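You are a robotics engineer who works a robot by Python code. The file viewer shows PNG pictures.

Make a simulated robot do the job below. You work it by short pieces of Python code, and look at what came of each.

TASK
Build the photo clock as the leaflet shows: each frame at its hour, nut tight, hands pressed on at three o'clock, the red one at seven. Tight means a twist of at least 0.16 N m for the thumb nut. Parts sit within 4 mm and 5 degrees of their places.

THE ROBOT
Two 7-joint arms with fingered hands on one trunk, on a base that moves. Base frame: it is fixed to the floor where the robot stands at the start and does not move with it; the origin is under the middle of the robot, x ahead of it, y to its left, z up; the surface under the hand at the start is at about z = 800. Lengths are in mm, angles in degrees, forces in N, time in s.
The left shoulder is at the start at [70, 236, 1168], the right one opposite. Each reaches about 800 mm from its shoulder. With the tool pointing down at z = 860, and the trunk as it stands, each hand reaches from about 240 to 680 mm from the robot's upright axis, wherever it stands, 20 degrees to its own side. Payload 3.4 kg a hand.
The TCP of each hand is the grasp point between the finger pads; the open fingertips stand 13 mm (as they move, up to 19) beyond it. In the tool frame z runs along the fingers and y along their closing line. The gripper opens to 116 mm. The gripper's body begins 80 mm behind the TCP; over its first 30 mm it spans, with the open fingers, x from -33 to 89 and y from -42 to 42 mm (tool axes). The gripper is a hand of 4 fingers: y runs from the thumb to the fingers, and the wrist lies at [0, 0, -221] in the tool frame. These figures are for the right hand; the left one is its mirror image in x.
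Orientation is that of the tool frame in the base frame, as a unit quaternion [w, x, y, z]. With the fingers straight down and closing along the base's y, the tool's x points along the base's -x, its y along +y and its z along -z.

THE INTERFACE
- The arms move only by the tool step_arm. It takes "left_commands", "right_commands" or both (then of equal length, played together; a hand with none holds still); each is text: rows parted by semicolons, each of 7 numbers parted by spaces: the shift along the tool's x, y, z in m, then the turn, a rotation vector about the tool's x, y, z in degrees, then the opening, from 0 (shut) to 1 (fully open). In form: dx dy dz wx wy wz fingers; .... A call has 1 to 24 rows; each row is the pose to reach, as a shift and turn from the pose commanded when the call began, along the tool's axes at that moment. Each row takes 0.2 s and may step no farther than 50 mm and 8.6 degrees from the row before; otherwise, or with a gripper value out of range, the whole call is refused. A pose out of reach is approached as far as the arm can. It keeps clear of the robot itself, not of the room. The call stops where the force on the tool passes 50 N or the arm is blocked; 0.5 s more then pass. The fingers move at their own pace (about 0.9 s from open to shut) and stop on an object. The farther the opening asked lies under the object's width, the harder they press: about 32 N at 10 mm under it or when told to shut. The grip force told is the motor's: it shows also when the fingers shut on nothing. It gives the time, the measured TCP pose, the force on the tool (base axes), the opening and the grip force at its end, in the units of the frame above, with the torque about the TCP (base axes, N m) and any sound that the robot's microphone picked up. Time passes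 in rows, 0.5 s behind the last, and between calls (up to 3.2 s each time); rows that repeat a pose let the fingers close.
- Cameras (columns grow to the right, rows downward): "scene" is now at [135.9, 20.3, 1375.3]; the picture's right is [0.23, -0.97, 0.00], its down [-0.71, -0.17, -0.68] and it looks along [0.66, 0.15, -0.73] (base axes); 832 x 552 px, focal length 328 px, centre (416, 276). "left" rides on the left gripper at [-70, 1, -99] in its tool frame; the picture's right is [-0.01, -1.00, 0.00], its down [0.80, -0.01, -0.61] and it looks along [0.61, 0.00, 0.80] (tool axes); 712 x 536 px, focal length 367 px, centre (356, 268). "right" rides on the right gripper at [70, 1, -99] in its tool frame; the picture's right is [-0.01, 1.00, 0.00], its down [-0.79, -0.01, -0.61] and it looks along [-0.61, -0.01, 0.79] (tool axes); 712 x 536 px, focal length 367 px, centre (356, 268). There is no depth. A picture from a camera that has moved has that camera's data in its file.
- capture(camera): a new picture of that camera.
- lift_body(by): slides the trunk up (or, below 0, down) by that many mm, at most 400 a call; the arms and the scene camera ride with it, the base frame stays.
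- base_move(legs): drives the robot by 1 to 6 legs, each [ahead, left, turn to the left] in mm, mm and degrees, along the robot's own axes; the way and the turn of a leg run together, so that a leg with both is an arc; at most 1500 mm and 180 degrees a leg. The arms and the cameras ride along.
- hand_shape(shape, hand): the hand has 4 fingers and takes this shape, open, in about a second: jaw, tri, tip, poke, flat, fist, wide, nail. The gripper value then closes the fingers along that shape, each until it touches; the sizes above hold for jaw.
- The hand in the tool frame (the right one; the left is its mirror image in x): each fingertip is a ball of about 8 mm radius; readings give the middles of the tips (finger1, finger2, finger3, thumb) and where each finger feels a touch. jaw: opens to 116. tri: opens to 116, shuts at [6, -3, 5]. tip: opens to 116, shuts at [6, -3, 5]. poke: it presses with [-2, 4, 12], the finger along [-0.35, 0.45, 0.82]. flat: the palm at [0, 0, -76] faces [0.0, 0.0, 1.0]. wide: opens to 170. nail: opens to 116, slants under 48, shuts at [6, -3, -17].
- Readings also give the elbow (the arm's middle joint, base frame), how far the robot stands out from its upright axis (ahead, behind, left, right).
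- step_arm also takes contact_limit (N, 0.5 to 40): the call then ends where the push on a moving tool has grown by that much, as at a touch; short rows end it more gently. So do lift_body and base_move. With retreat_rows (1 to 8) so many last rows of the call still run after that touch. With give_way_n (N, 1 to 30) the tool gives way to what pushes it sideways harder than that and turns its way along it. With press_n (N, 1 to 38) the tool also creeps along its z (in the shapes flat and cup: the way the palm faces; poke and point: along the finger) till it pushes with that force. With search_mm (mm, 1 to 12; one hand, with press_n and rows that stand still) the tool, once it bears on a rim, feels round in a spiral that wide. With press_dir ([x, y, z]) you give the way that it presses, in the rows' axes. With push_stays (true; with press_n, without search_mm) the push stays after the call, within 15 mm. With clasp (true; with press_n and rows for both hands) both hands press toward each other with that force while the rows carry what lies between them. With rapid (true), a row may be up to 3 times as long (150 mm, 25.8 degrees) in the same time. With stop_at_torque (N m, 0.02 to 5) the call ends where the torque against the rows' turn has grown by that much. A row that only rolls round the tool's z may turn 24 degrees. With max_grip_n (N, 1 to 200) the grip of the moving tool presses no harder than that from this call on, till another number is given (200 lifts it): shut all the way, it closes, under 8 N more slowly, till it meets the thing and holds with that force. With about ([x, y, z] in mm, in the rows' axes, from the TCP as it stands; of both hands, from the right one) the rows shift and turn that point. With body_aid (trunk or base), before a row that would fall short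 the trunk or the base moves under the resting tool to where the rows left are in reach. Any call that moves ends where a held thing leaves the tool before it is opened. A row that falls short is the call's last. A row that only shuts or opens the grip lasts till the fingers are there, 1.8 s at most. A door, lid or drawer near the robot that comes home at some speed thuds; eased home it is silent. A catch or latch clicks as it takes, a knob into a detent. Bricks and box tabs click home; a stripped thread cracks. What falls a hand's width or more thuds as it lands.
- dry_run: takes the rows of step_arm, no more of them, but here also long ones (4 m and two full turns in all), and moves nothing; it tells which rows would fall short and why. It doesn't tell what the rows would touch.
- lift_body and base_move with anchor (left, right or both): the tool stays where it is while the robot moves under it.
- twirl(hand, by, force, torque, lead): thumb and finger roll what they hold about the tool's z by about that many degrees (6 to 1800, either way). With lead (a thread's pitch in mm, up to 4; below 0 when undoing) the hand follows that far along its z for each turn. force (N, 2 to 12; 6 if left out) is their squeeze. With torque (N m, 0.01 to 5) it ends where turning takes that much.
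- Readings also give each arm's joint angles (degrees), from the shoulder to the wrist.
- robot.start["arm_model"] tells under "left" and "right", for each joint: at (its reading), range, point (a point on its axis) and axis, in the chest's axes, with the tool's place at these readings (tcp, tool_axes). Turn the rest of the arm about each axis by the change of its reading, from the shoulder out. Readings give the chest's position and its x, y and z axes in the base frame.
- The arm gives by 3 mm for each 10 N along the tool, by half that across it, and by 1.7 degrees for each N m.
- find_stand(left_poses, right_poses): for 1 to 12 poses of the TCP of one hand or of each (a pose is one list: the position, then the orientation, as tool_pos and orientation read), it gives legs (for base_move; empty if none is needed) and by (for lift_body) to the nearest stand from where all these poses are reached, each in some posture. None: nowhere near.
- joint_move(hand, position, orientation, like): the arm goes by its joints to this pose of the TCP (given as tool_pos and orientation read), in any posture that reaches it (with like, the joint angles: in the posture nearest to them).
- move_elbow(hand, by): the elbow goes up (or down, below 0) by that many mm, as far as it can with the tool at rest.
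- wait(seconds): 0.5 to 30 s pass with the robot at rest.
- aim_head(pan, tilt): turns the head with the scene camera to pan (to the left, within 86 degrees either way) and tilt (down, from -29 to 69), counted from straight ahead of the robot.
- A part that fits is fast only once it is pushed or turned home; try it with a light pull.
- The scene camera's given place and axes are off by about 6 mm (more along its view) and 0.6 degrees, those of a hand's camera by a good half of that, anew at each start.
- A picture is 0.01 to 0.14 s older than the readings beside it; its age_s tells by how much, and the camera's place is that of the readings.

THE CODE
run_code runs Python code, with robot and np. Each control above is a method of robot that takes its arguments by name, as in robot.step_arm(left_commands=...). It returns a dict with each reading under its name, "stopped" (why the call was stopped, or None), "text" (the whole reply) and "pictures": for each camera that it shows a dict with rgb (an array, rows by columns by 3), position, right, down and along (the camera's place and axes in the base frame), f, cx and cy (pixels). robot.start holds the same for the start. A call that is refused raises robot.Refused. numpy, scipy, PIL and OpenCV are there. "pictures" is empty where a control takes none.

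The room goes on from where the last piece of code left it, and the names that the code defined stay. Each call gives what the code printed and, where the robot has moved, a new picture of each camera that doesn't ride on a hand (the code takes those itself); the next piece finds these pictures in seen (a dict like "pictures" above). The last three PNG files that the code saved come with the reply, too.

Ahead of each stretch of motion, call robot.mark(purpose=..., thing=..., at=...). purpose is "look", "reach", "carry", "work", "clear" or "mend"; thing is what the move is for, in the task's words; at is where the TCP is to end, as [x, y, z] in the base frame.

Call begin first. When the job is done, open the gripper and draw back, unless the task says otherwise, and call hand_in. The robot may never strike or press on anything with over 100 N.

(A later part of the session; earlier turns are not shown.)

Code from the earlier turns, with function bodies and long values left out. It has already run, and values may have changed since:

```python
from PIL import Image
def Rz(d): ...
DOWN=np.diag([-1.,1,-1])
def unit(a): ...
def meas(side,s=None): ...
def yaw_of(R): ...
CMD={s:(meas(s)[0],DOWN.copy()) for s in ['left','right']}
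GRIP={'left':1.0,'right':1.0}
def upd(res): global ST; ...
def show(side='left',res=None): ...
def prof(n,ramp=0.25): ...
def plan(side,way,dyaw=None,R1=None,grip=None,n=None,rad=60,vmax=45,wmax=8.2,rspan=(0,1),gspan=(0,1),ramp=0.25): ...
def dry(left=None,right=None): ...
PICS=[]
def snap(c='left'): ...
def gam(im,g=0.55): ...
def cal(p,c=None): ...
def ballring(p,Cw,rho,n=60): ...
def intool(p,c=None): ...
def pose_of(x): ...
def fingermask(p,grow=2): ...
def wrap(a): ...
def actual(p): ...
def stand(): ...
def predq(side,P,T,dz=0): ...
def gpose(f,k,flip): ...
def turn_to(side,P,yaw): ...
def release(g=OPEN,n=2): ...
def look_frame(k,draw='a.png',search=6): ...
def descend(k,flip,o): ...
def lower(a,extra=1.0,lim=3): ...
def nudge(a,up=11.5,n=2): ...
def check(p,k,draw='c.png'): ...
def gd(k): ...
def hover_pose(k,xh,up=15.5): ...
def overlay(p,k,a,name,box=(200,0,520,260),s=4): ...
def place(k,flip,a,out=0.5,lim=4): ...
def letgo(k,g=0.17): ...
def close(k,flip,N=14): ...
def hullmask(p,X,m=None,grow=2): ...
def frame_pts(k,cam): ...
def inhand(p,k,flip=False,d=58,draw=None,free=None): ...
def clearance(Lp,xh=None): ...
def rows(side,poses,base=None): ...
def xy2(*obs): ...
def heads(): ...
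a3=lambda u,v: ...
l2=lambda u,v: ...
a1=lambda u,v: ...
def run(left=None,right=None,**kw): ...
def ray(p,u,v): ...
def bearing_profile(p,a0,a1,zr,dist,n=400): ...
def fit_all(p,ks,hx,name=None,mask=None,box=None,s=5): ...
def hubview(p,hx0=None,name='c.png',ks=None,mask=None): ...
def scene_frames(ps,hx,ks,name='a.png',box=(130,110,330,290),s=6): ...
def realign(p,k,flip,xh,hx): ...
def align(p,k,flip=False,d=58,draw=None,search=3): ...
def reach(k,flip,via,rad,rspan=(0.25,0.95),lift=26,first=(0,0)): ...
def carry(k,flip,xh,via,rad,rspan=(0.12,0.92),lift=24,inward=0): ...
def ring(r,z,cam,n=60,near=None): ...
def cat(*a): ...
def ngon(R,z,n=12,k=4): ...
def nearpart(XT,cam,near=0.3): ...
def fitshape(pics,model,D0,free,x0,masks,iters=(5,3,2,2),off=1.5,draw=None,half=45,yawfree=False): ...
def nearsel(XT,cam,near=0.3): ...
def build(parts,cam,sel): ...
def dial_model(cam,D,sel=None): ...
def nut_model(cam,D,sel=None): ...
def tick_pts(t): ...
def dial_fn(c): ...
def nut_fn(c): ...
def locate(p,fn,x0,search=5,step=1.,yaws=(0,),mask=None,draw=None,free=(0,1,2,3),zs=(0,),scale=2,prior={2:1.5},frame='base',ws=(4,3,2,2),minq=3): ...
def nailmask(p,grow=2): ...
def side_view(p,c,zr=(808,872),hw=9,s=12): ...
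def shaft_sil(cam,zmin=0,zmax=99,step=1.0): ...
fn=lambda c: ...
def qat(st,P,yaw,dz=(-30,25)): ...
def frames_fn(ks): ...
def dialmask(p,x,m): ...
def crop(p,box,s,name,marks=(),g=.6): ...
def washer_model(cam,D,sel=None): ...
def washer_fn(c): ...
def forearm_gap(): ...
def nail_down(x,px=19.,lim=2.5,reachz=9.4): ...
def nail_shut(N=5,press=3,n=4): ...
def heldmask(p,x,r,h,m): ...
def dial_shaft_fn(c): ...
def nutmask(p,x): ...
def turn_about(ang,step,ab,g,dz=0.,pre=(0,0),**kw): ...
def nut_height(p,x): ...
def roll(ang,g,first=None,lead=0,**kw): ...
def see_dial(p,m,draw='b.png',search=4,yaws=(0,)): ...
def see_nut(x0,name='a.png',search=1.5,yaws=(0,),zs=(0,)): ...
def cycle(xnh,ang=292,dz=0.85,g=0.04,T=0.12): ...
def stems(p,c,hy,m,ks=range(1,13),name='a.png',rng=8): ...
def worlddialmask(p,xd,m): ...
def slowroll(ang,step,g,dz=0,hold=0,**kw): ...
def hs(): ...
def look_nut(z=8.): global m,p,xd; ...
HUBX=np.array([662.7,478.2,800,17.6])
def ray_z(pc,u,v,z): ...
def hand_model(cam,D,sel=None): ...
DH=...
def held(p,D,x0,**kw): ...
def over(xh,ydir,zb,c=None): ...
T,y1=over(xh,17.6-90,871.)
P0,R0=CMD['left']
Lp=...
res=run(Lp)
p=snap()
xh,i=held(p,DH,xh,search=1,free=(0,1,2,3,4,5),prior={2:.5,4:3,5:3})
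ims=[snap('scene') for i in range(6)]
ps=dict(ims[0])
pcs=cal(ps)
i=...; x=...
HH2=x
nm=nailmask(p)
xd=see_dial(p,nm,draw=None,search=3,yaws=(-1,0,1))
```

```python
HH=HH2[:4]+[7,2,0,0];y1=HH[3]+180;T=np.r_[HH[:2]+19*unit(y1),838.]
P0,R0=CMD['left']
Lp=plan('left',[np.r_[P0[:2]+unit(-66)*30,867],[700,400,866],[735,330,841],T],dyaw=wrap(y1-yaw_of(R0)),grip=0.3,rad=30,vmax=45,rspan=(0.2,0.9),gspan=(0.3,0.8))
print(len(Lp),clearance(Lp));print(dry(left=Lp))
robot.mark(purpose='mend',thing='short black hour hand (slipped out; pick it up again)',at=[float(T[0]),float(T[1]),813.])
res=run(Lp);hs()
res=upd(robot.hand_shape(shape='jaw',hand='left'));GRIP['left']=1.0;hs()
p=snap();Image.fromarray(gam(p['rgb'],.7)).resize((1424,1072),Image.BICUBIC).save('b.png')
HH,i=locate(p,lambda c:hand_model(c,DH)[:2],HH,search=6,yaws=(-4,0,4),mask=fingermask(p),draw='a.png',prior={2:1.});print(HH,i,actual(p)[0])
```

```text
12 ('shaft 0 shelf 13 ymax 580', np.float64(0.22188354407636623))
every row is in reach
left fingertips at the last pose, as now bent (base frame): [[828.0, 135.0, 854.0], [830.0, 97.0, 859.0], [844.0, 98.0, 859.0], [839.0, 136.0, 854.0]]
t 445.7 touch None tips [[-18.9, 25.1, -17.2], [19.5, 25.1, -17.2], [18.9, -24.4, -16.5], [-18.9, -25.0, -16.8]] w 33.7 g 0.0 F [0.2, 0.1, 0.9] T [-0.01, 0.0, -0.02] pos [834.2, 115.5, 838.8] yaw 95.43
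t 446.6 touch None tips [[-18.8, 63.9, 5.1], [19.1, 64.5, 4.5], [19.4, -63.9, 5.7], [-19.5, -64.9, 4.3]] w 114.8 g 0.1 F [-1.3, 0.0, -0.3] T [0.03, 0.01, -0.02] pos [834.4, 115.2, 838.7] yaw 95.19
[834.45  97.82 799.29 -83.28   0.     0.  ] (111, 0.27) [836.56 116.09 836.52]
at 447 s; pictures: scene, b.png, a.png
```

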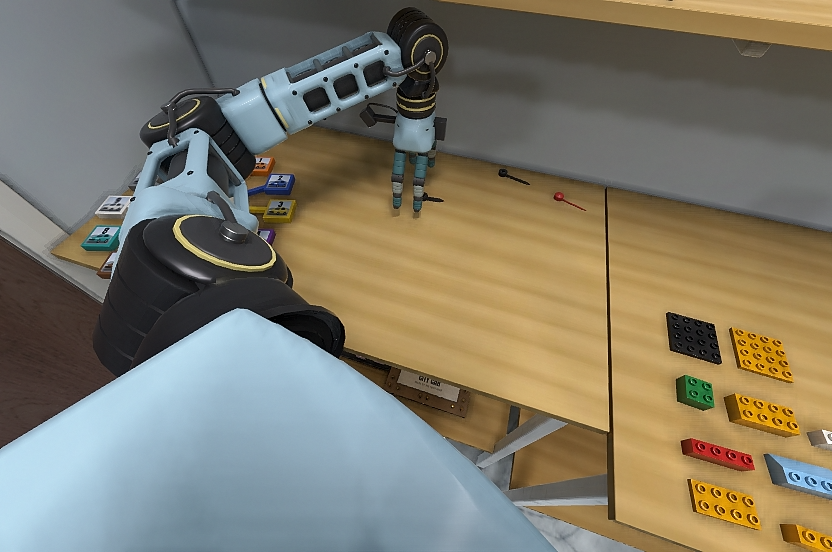

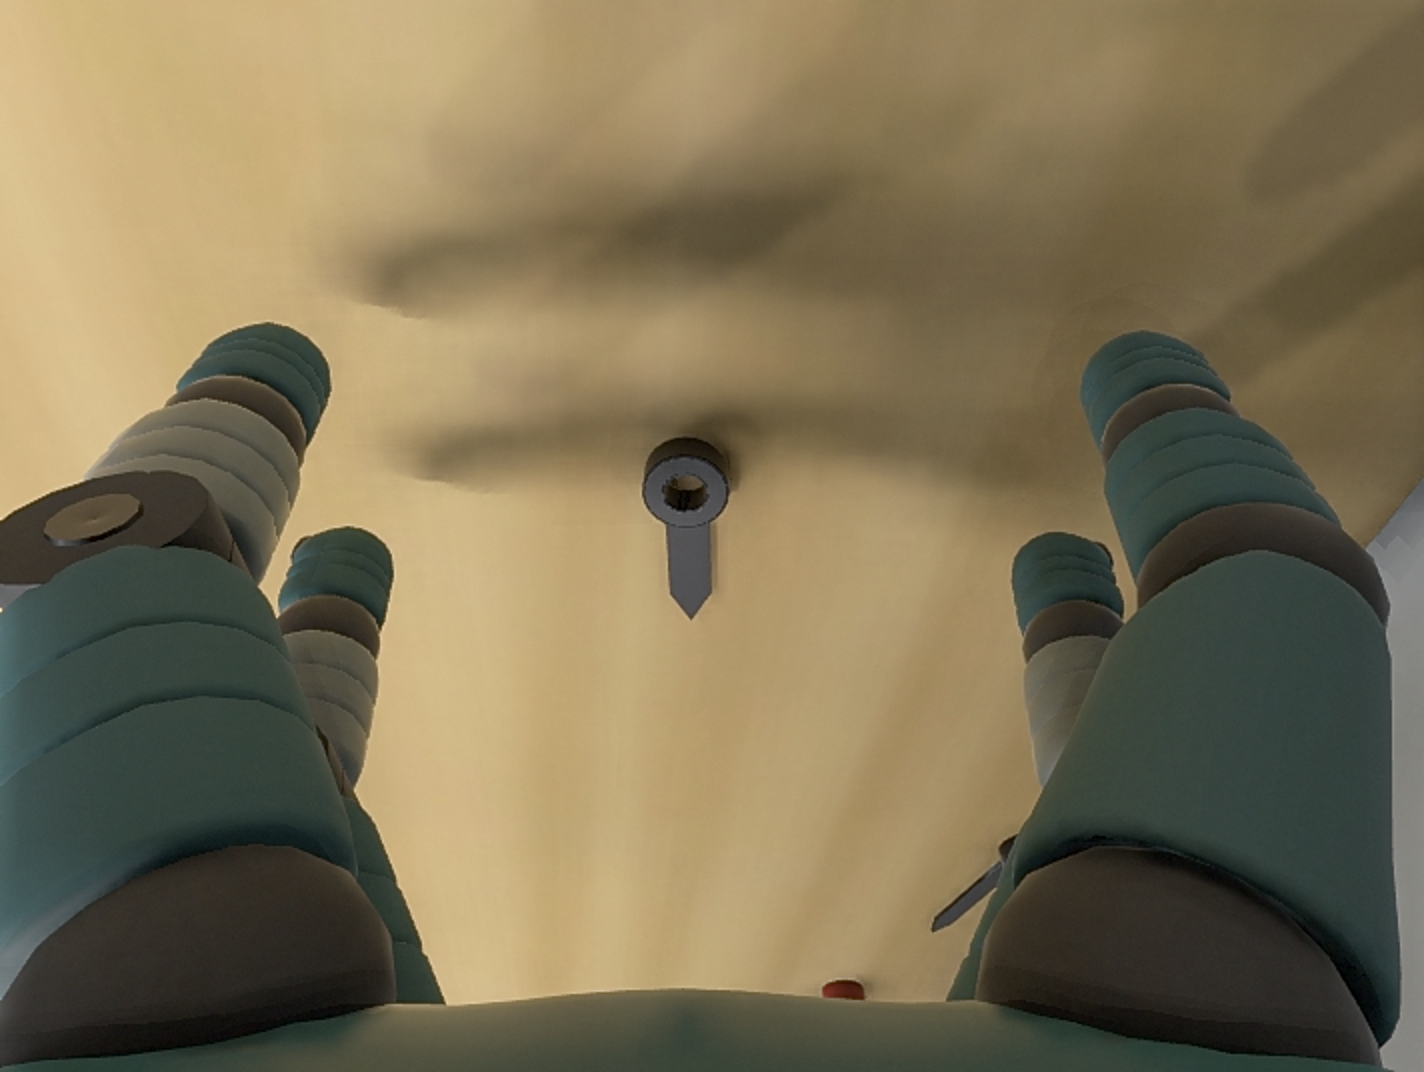

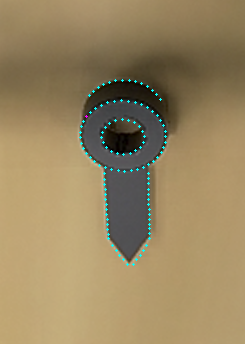

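```python
def jaw_to(x,px,h,g,n=5,**kw):
    """from the last picture: bring the pair at tool x=px over x, TCP h above its foot"""
    Pa,Ra=actual(PICS[-1]);P0,R0=CMD['left'];e=Ra.T@(x[:3]-Pa);d=Ra@np.array([e[0]-px,e[1],0]);d[2]=x[2]+h-Pa[2]
    s=prof(n,0.2);seq=[(P0+np.r_[d[:2]*min(1,1.6*a),d[2]*a**1.5],R0,g) for a in s];return run(seq,**kw)
robot.mark(purpose='mend',thing='short black hour hand (pick it up again)',at=[832.7,116.7,813.])
res=jaw_to(HH,19.3,15.5,0.22,n=6,max_grip_n=3);hs()
p=snap();xh,i=held(p,DH,[-19.3,0,-15.5,181.5],mask=fingermask(p),zs=(-2,-1,0,1,2),prior={2:3});print(xh,i)
crop(p,(290,220,420,350),8,'b.png')
```

```text
t 448.5 touch None tips [[-19.3, 20.0, 3.1], [18.8, 19.3, 3.7], [18.8, -20.0, 4.2], [-17.5, -18.8, 4.4]] w 25.8 g 0.0 F [0.5, -0.2, 0.3] T [0.0, 0.03, -0.01] pos [831.6, 117.3, 816.0] yaw 95.19
[-20.03   0.13 -16.06 181.04   0.     0.  ] (110, 0.19)
at 448 s; pictures: scene, a.png, b.png
```

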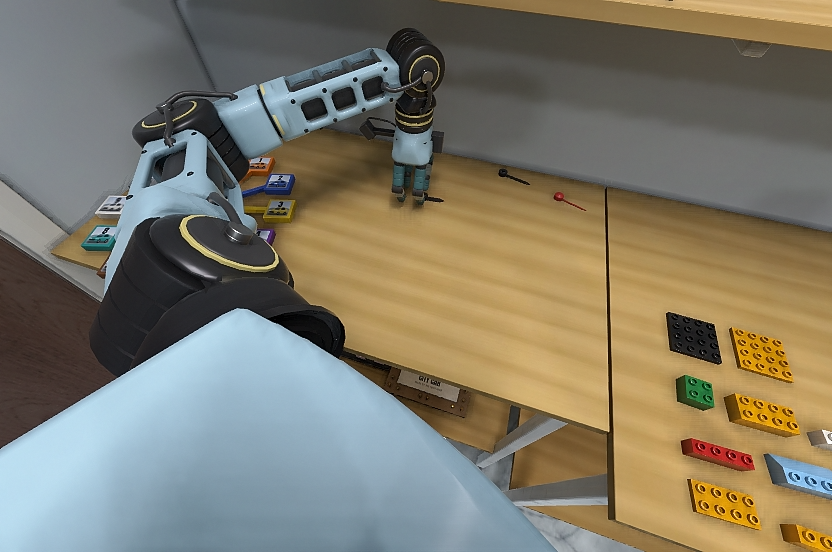

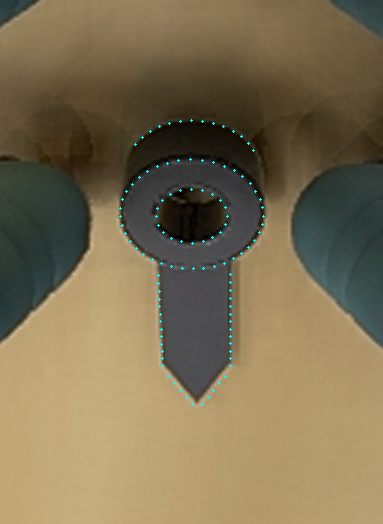

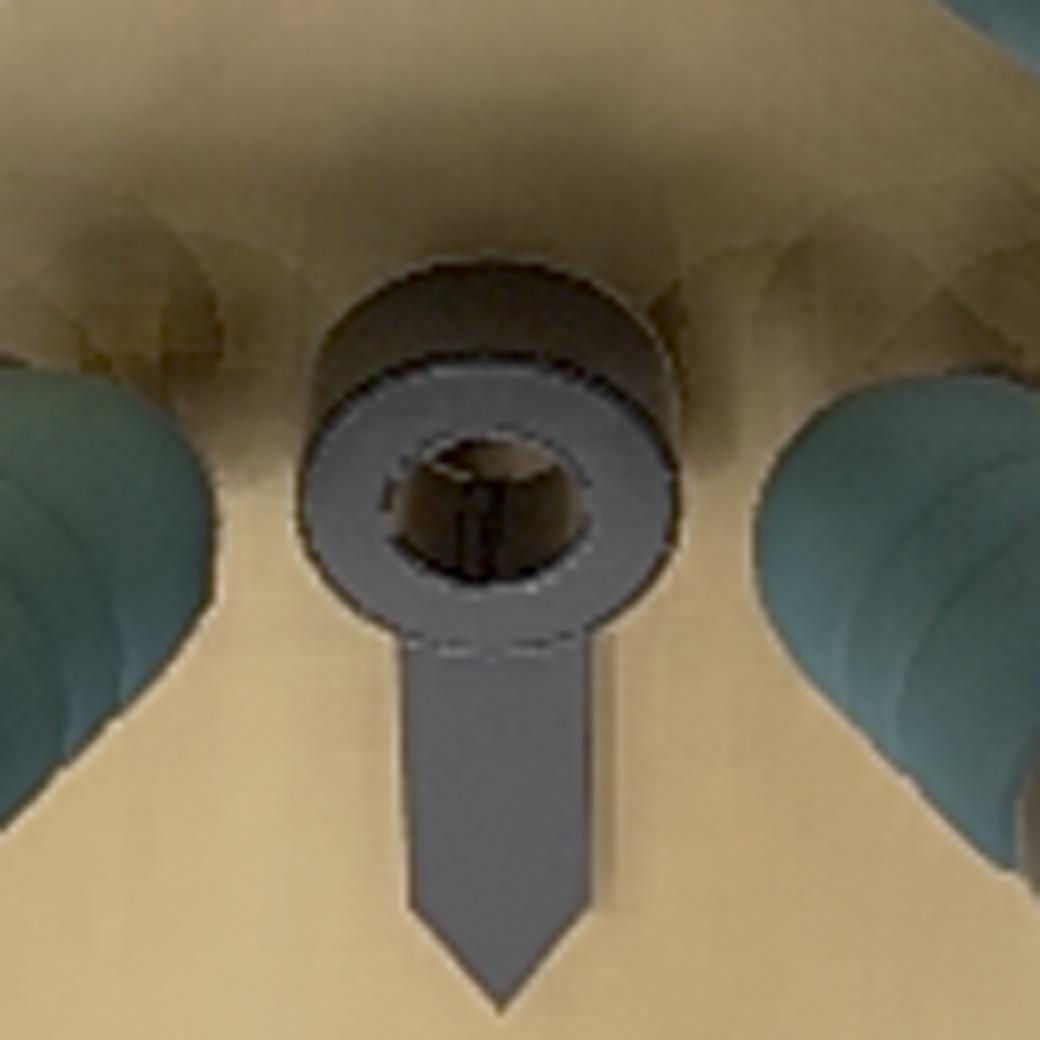

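```python
def nudge(dx,dy,dz,g=None,n=2,**kw):
    """shift in upright tool axes"""
    P0,R0=CMD['left'];d=R0@DOWN@np.array([dx,dy,0.]);d[2]=0;g=GRIP['left'] if g is None else g
    res=run([(P0+d+[0,0,dz*(i+1)/n],R0,g) for i in range(n)],**kw)
    if res['stopped']: CMD['left']=(np.r_[(P0+d)[:2],meas('left')[0][2]],R0)
    return res
res=nudge(xh[0]+19.3,xh[1],-3.7,n=3,contact_limit=1.5);hs()
p=snap();xh,i=held(p,DH,[-19.3,0,-12.5,181.],mask=fingermask(p),zs=(-1,0,1),prior={2:3});print(xh,i)
q=intool(p);mk=np.vstack([ballring(q,np.array([19,sg*20.6,4.]),8,40) for sg in (1,-1)])
crop(p,(290,220,420,350),8,'b.png',marks=mk)
```

```text
STOPPED stopped in row 3 (left hand): the force on the tool changed by as much as was asked; the commanded pose now lies on the row's line, as far along as the tool got
t 449.8 touch None tips [[-19.5, 20.5, 5.7], [19.4, 20.6, 5.1], [19.4, -20.1, 5.3], [-19.1, -21.0, 5.3]] w 24.6 g 0.0 F [-0.8, 0.6, -0.1] T [-0.02, 0.03, 0.02] pos [833.2, 116.2, 815.2] yaw 95.19
[-19.26   0.24 -14.43 181.12   0.     0.  ] (110, 0.22)
Traceback (most recent call last):
  File "code223", line 10, in <module>
    crop(p,(290,220,420,350),8,'b.png',marks=mk)
    ~~~~^^^^^^^^^^^^^^^^^^^^^^^^^^^^^^^^^^^^^^^^
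  File "code158", line 8, in crop
    for u,v in uv: cv2.circle(im,(int((u-box[0])*s),int((v-box[1])*s)),2,col,-1)
               ^^
TypeError: 'numpy.float64' object is not iterable
at 450 s; pictures: scene, a.png
```

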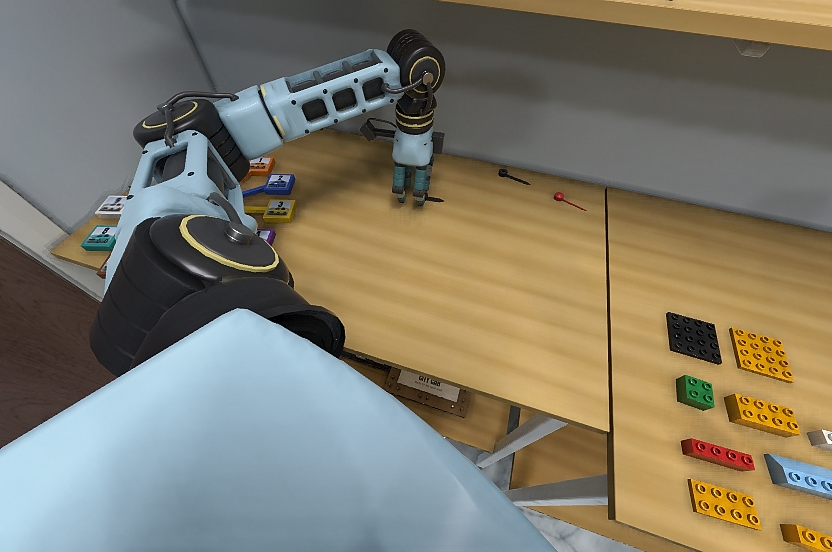

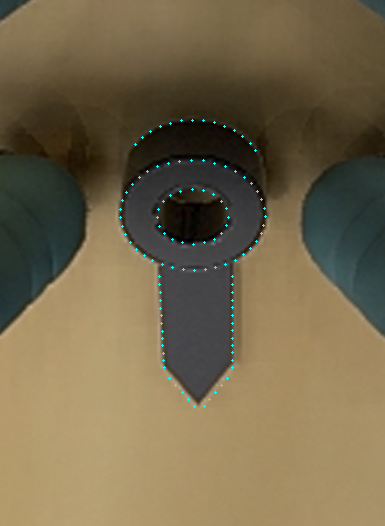

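```python
P0,R0=CMD['left']
res=run([(P0-[0,0,.5],R0,0.134)]*3,max_grip_n=4);hs()
p=snap();xh,i=held(p,DH,xh,mask=fingermask(p,1),search=1,zs=(-1,0,1),prior={2:3});print(xh,i)
crop(p,(290,220,420,350),8,'b.png')
```

```text
t 451.3 touch [None, None, [18.8, -9.7, 6.4], [-22.3, -16.9, 14.1]] tips [[-18.8, 13.2, 4.0], [18.9, 16.6, 5.4], [19.0, -16.9, 4.9], [-19.7, -16.9, 5.1]] w 14.9 g 0.1 F [-0.2, -0.7, 0.9] T [0.01, -0.01, -0.01] pos [833.8, 115.7, 814.0] yaw 95.19
[-19.41  -0.1  -14.74 180.18   0.     0.  ] (98, 0.22)
at 451 s; pictures: scene, a.png, b.png
```

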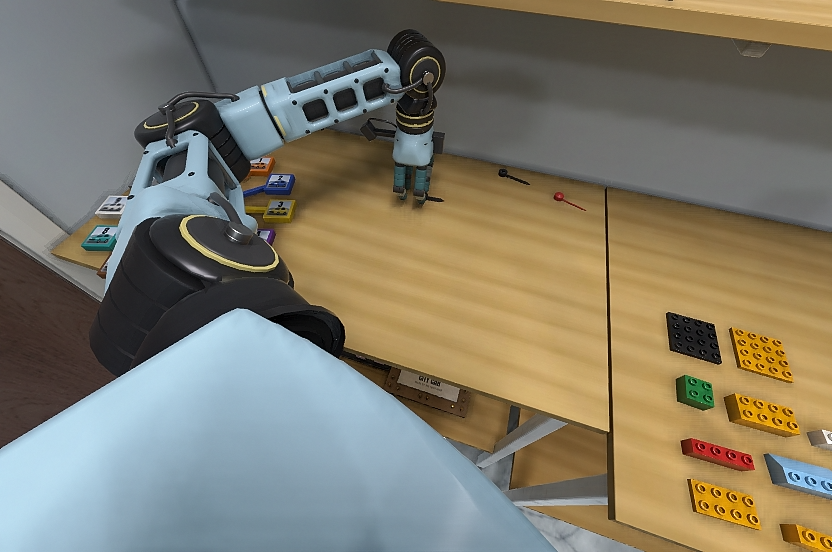

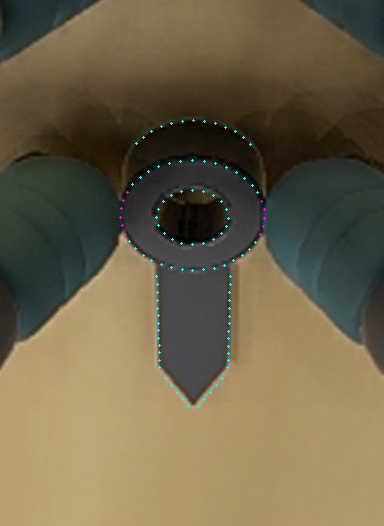

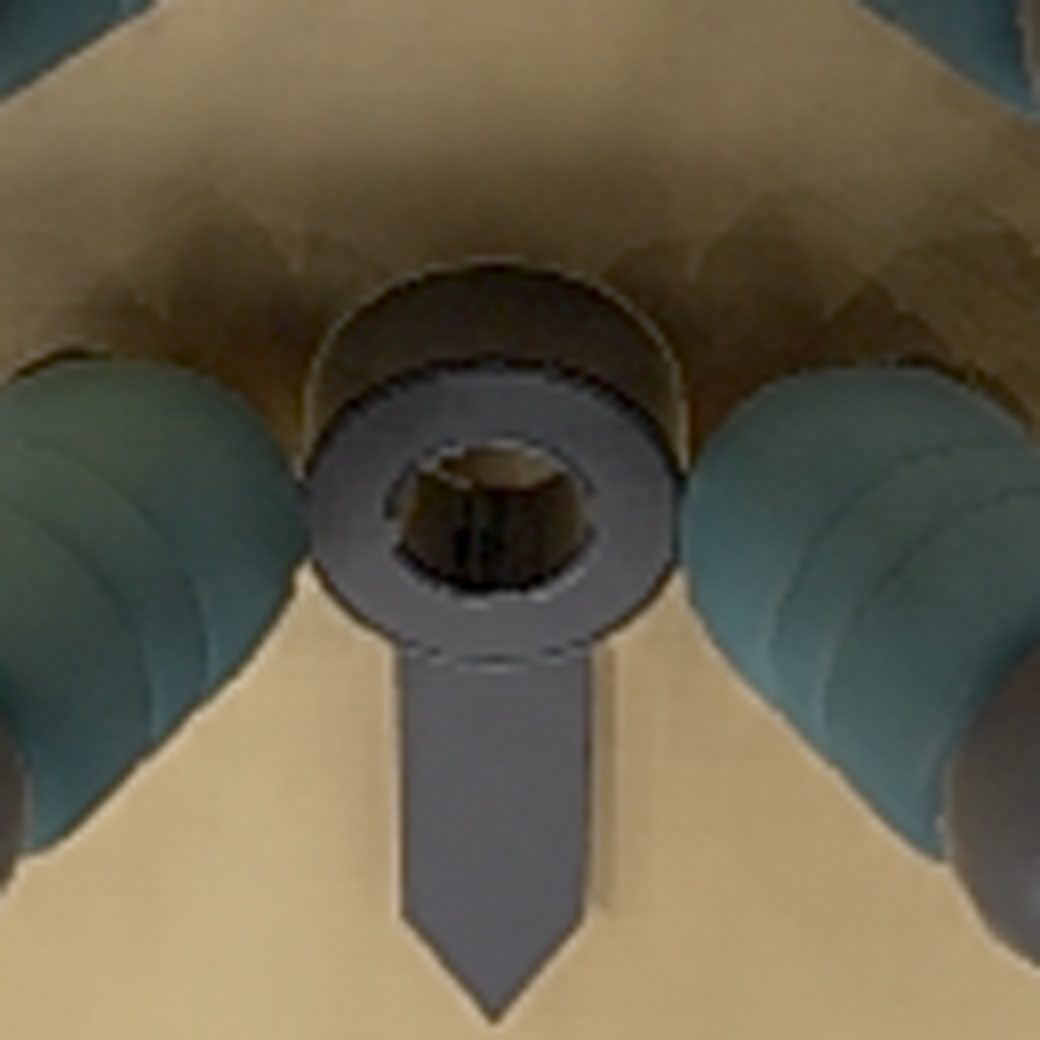

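```python
robot.mark(purpose='carry',thing='short black hour hand',at=[657.,496.,853.])
P0,R0=CMD['left']
res=run([(P0+[0,0,z],R0,0.134) for z in (1.5,4)]);hs()
p=snap();xh,i=held(p,DH,xh,mask=fingermask(p,1),search=1.5,zs=(-4,-3,-2,-1,0,1),free=(0,1,2,3,4,5),prior={2:3,4:3,5:3});print(xh,i)
crop(p,(290,220,420,350),8,'b.png')
```

```text
t 452.1 touch None tips [[-18.9, 14.5, 5.3], [18.8, 17.0, 4.9], [18.9, -17.4, 5.2], [-19.7, -16.9, 5.1]] w 14.7 g 0.1 F [0.7, 0.4, -0.1] T [-0.02, 0.01, 0.02] pos [833.1, 115.6, 818.0] yaw 95.19
[-18.12  -0.08 -14.64 179.93   5.37  -0.04] (97, 0.23)
at 452 s; pictures: scene, a.png, b.png
```

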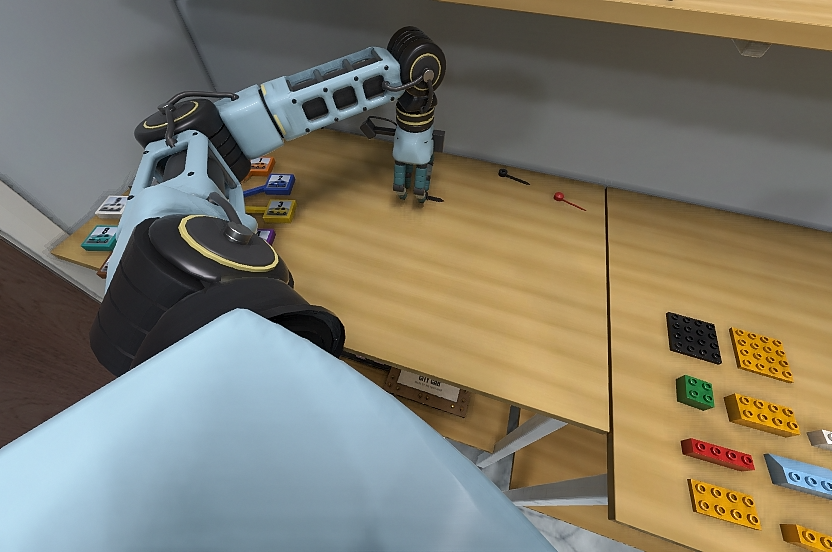

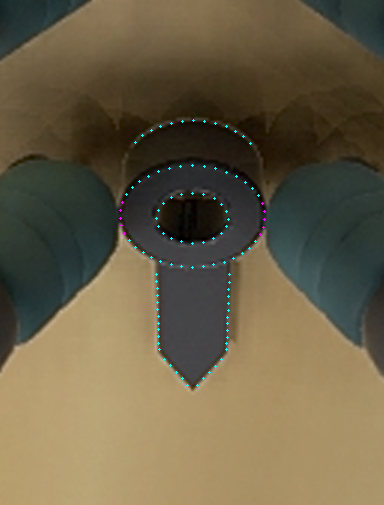

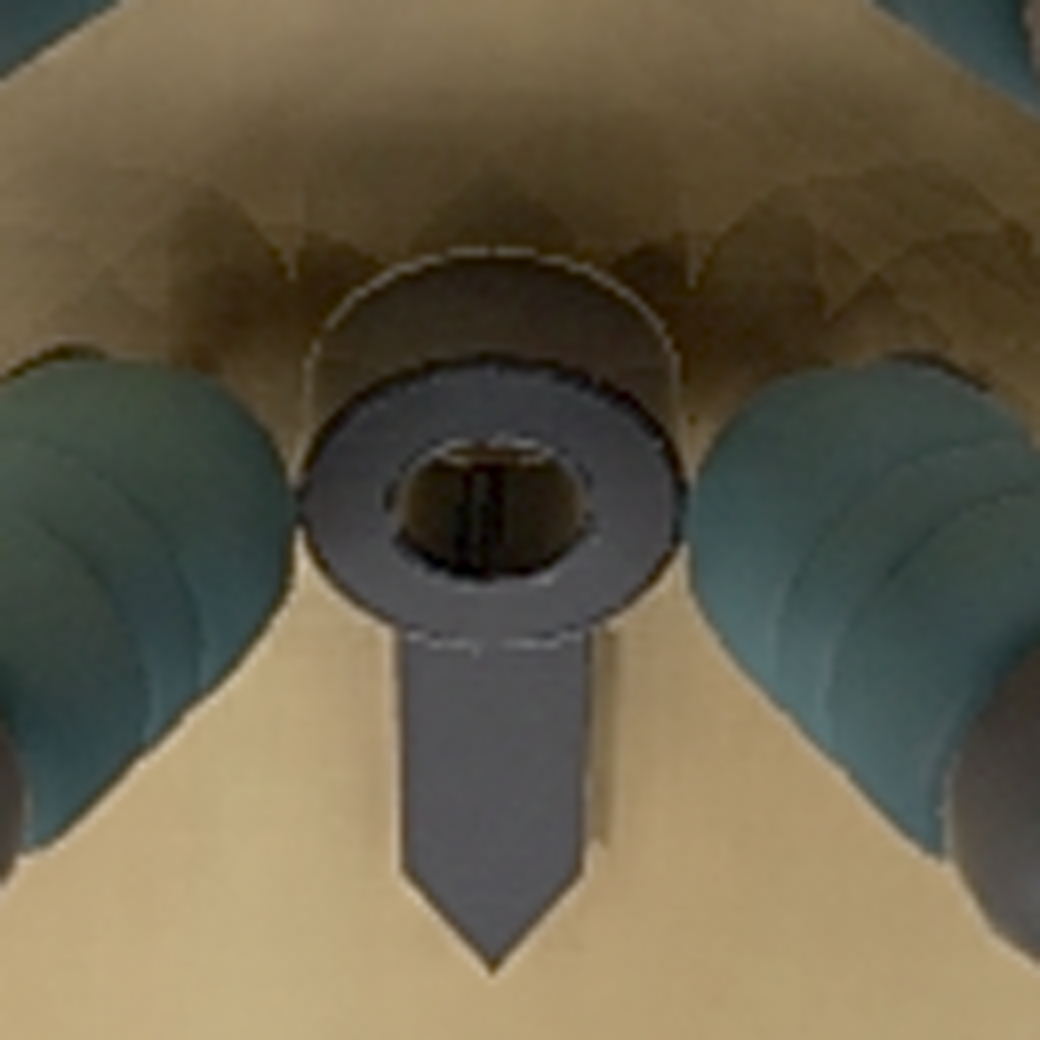

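```python
robot.mark(purpose='mend',thing='short black hour hand (firmer pinch)',at=[833.,116.,814.3])
P0,R0=CMD['left']
res=run([(P0-[0,0,z],R0,0.134) for z in (2.5,3.9)]);hs()
P0,R0=CMD['left']
res=run([(P0,R0,0.0)],max_grip_n=1.5);hs()
p=snap();xh,i=held(p,DH,[-19.4,0,-14.7,180],mask=fingermask(p,1),search=1.5,zs=(-1,0,1),free=(0,1,2,3,4,5),prior={2:3,4:3,5:3});print(xh,i)
crop(p,(290,220,420,350),8,'b.png')
```

```text
t 452.8 touch [None, None, None, [-21.5, -16.8, 13.5]] tips [[-18.9, 14.5, 5.3], [18.8, 17.0, 4.9], [18.9, -17.4, 5.2], [-19.7, -16.9, 5.1]] w 14.7 g 0.0 F [0.5, 0.1, 0.7] T [0.0, -0.04, -0.01] pos [831.9, 115.7, 815.0] yaw 95.19
t 453.9 touch [None, [19.2, 9.0, 6.2], [19.0, -9.4, 6.0], None] tips [[-18.8, 8.2, 3.3], [19.2, 15.2, 5.4], [18.7, -15.2, 4.6], [-19.0, -6.2, 4.6]] w 4.1 g 1.2 F [0.6, -0.6, 1.2] T [-0.01, 0.01, -0.02] pos [831.8, 115.6, 814.7] yaw 95.19
[-19.05  -0.03 -14.2  180.15   1.6    0.25] (91, 0.26)
at 454 s; pictures: scene, a.png, b.png
```

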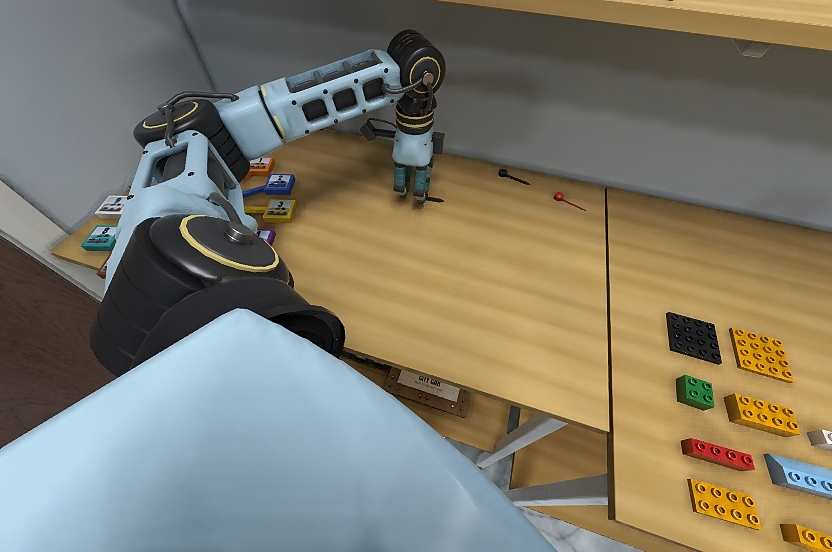

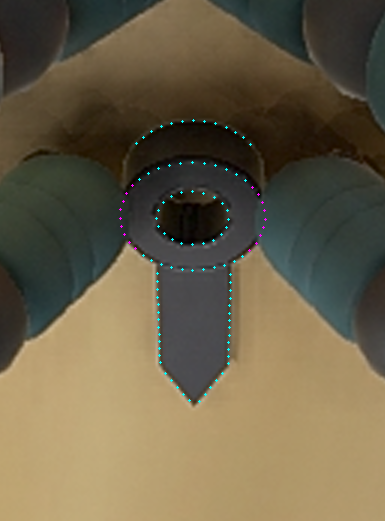

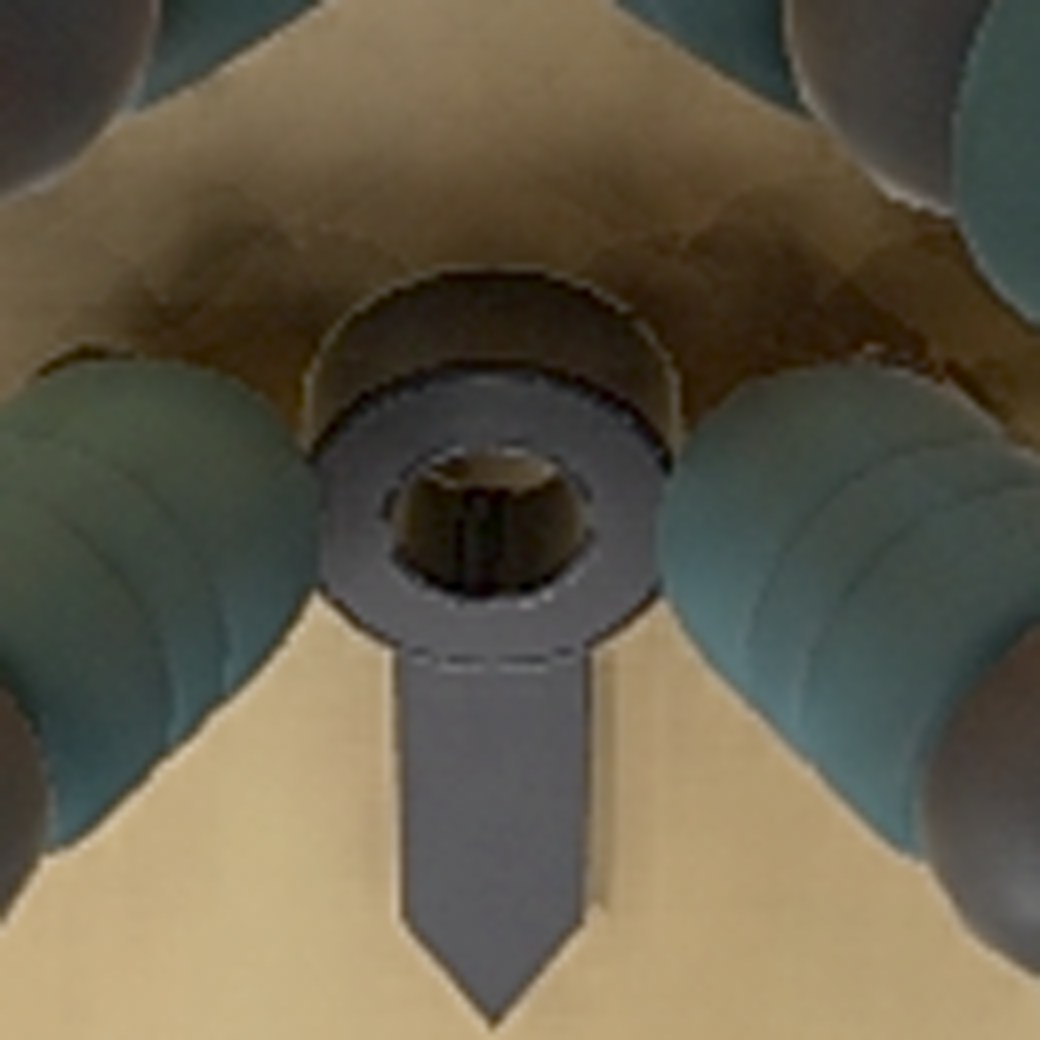

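```python
robot.mark(purpose='carry',thing='short black hour hand',at=[657.,496.,853.])
P0,R0=CMD['left']
res=run([(P0+[0,0,z],R0,0.0) for z in (2,7)]);hs()
def held2(p,D,x0,**kw):
    a=dict(mask=fingermask(p,1),search=1.5,zs=(-1,0,1),yaws=(-2,0,2),free=(0,1,2,3,4,5),prior={2:1.,4:6,5:3});a.update(kw)
    x,i=held(p,D,x0,**a);t,R=pose_of(x);print('held',x,i,'top',t+R@[0,0,D['h']]);return x
p=snap();xh=held2(p,DH,xh)
crop(p,(290,220,420,350),8,'b.png')
T,y1=over(xh,17.6-90,871.);print(T,y1)
P0,R0=CMD['left']
Lp=plan('left',[np.r_[P0[:2]+unit(114)*40,834],[735,325,843],[704,395,892],T+[0,0,3],T],dyaw=wrap(y1-yaw_of(R0)),rad=30,vmax=44,rspan=(0.1,0.8))
print(np.array([np.r_[a[0],yaw_of(a[1])] for a in Lp]).round(1),clearance(Lp));print(dry(left=Lp))
```

```text
t 454.8 touch [None, [18.9, 8.7, 7.1], [19.1, -8.7, 7.6], None] tips [[-18.8, 8.2, 3.3], [19.2, 15.2, 5.4], [18.7, -15.2, 4.6], [-19.0, -6.2, 4.6]] w 3.5 g 2.0 F [0.3, 0.6, -0.4] T [0.02, 0.05, 0.0] pos [832.5, 116.3, 821.6] yaw 95.19
held [-19.38  -0.08 -15.41 180.11   2.45  -0.09] (91, 0.27) top [-19.73  -0.1   -7.39]
[656.79 496.66 886.41] 107.49321581395827
[[828.  129.9 826.   95.4]
 [815.2 158.  832.9  96.1]
 [797.4 195.3 836.2  97.7]
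 [778.7 234.1 838.2  99.3]
 [760.1 272.9 840.3 100.8]
 [741.5 311.6 843.3 102.4]
 [724.9 347.9 859.  104. ]
 [710.  381.4 881.6 105.5]
 [692.7 419.3 891.3 107. ]
 [675.4 456.7 890.4 107.5]
 [662.2 485.  889.4 107.5]
 [656.8 496.7 886.4 107.5]] ('shaft 6 shelf 15 ymax 590', np.float64(6.409820951945335))
every row is in reach
left fingertips at the last pose, as now bent (base frame): [[644.0, 513.0, 879.0], [648.0, 475.0, 878.0], [677.0, 484.0, 878.0], [657.0, 517.0, 879.0]]
at 455 s; pictures: scene, a.png, b.png
```

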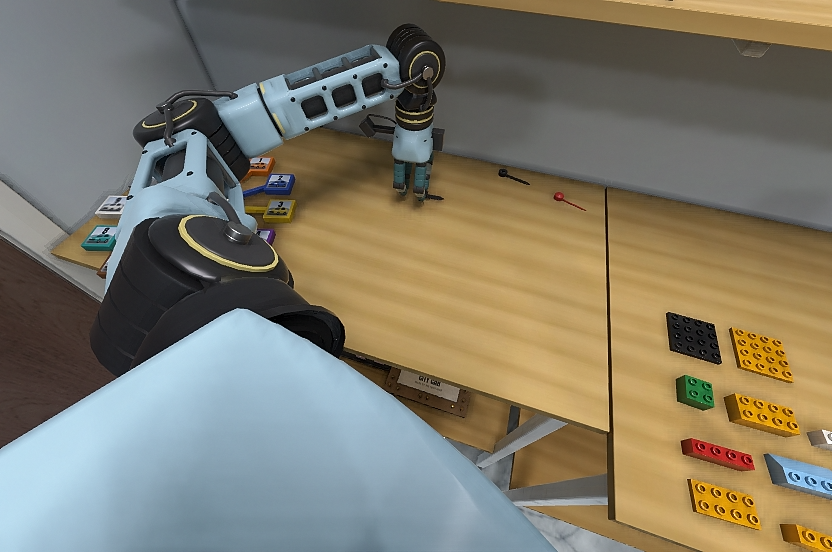

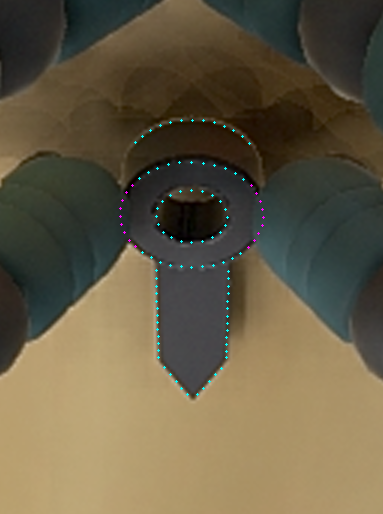

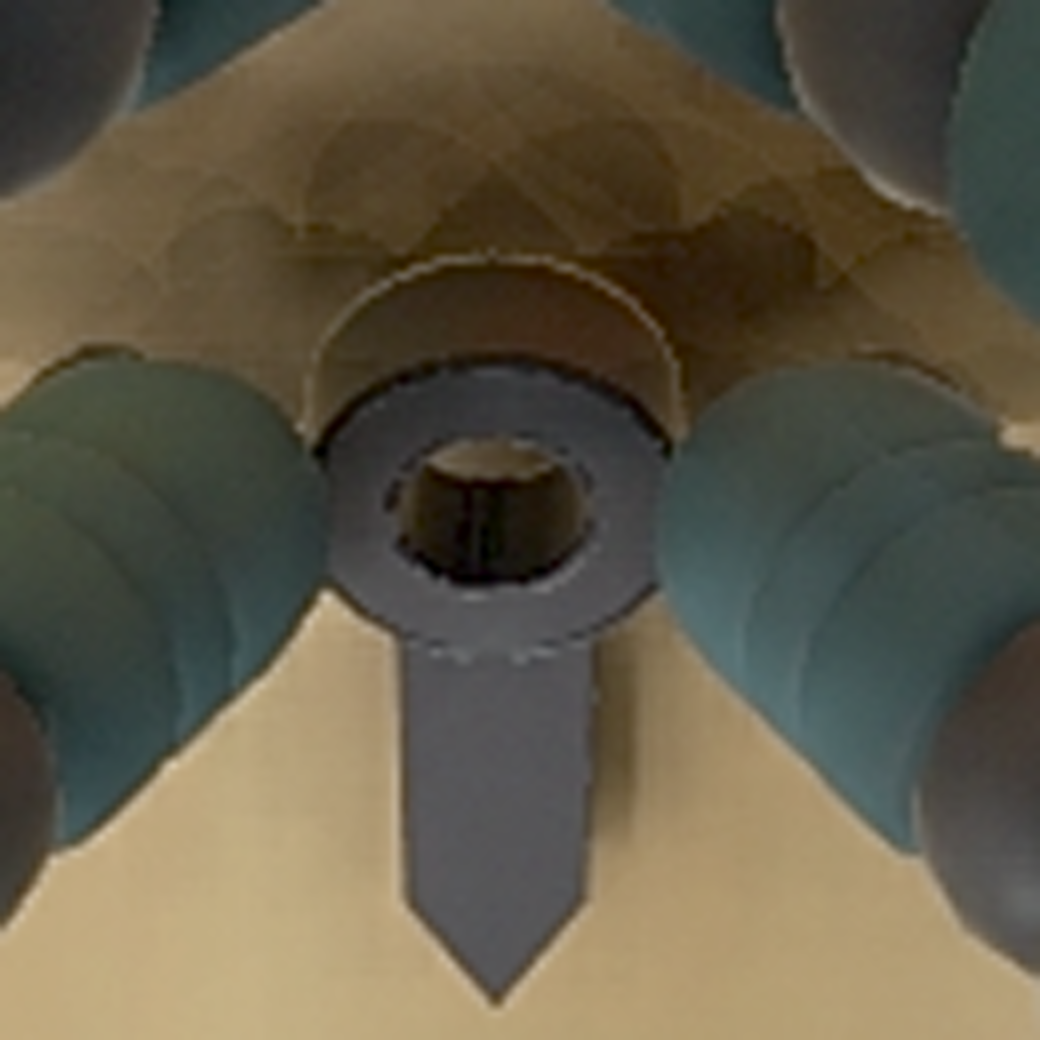

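```python
res=upd(robot.wait(seconds=1.2));hs()
p=snap();xh=held2(p,DH,xh,zs=(-4,-3,-2,-1,0,1))
crop(p,(290,220,420,350),8,'b.png')
```

```text
t 456.0 touch [None, [19.0, 8.9, 7.8], [19.2, -8.4, 7.1], None] tips [[-18.8, 8.2, 3.3], [19.2, 15.2, 5.4], [18.7, -15.2, 4.6], [-19.0, -6.2, 4.6]] w 3.5 g 0.9 F [-1.0, -1.0, -0.7] T [-0.02, 0.0, -0.04] pos [832.4, 116.3, 821.6] yaw 95.19
held [-18.95  -0.06 -14.93 180.17   2.63  -0.14] (91, 0.31) top [-19.32  -0.08  -6.91]
at 456 s; pictures: scene, a.png, b.png
```

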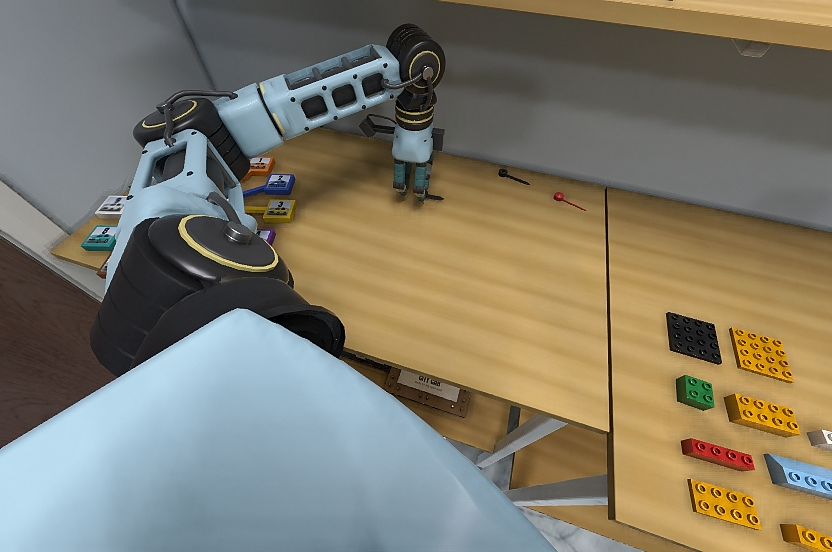

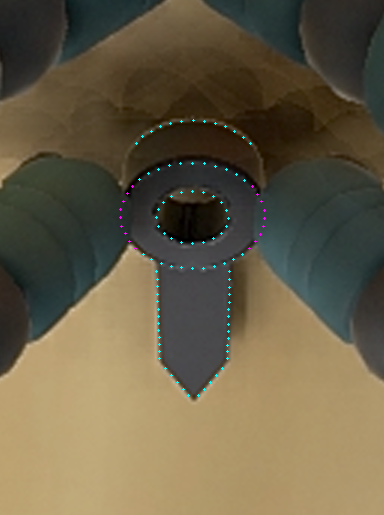

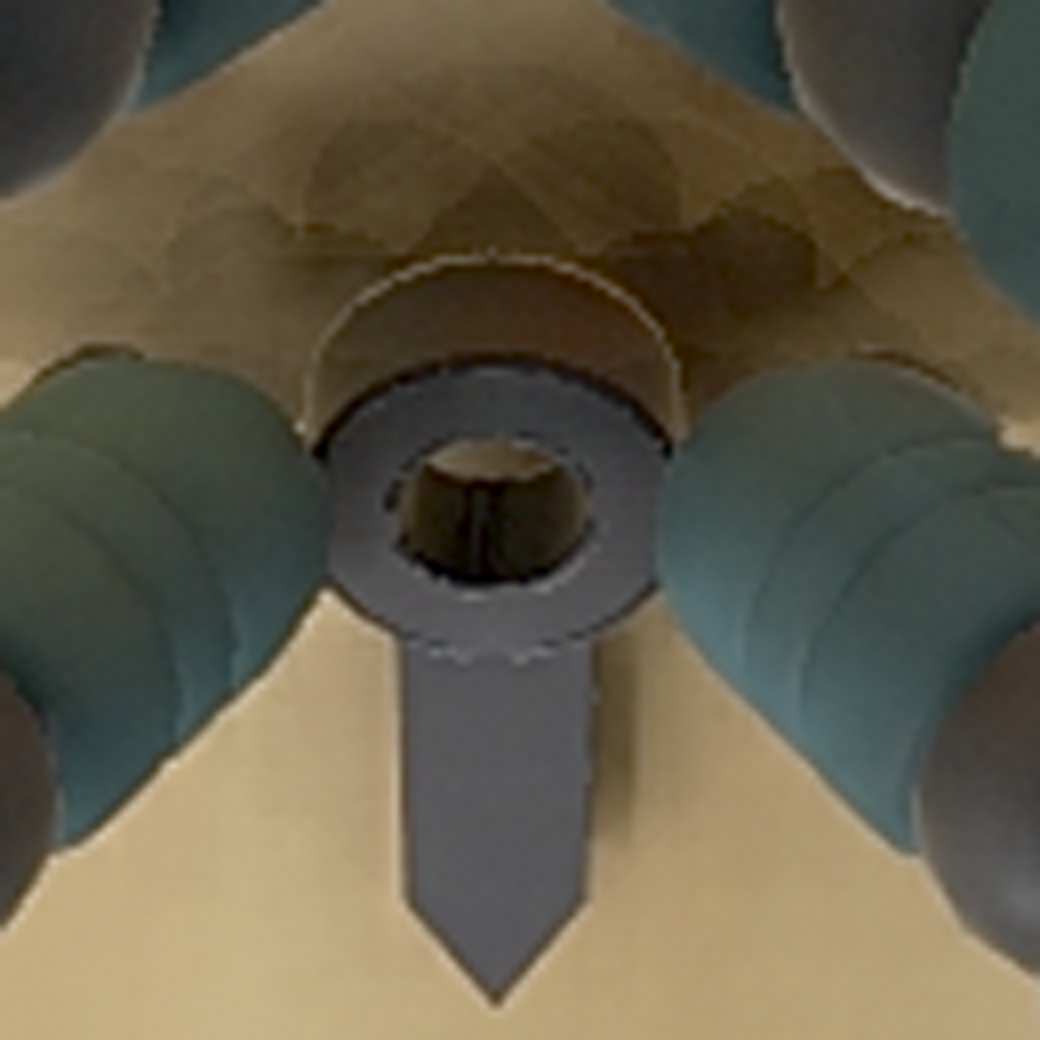

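```python
P0,R0=CMD['left']
La=plan('left',[np.array([768,255,826.])],dyaw=wrap(y1-yaw_of(R0))*.5,vmax=30,ramp=0.35)
res=run(La);hs()
p=snap();xh=held2(p,DH,xh,zs=(-2,-1,0,1),search=2)
crop(p,(290,220,420,350),8,'b.png')
```

```text
t 458.1 touch [None, [19.7, 9.1, 5.9], [18.9, -9.5, 6.6], None] tips [[-18.8, 8.2, 3.3], [19.2, 15.2, 5.4], [18.7, -15.2, 4.6], [-19.0, -6.2, 4.6]] w 3.5 g 1.9 F [0.0, 0.4, -0.1] T [0.04, 0.01, 0.0] pos [765.8, 253.3, 823.8] yaw 101.36
held [-19.08  -0.17 -15.33 180.13   2.69   0.11] (91, 0.29) top [-19.46  -0.16  -7.31]
at 458 s; pictures: scene, a.png, b.png
```

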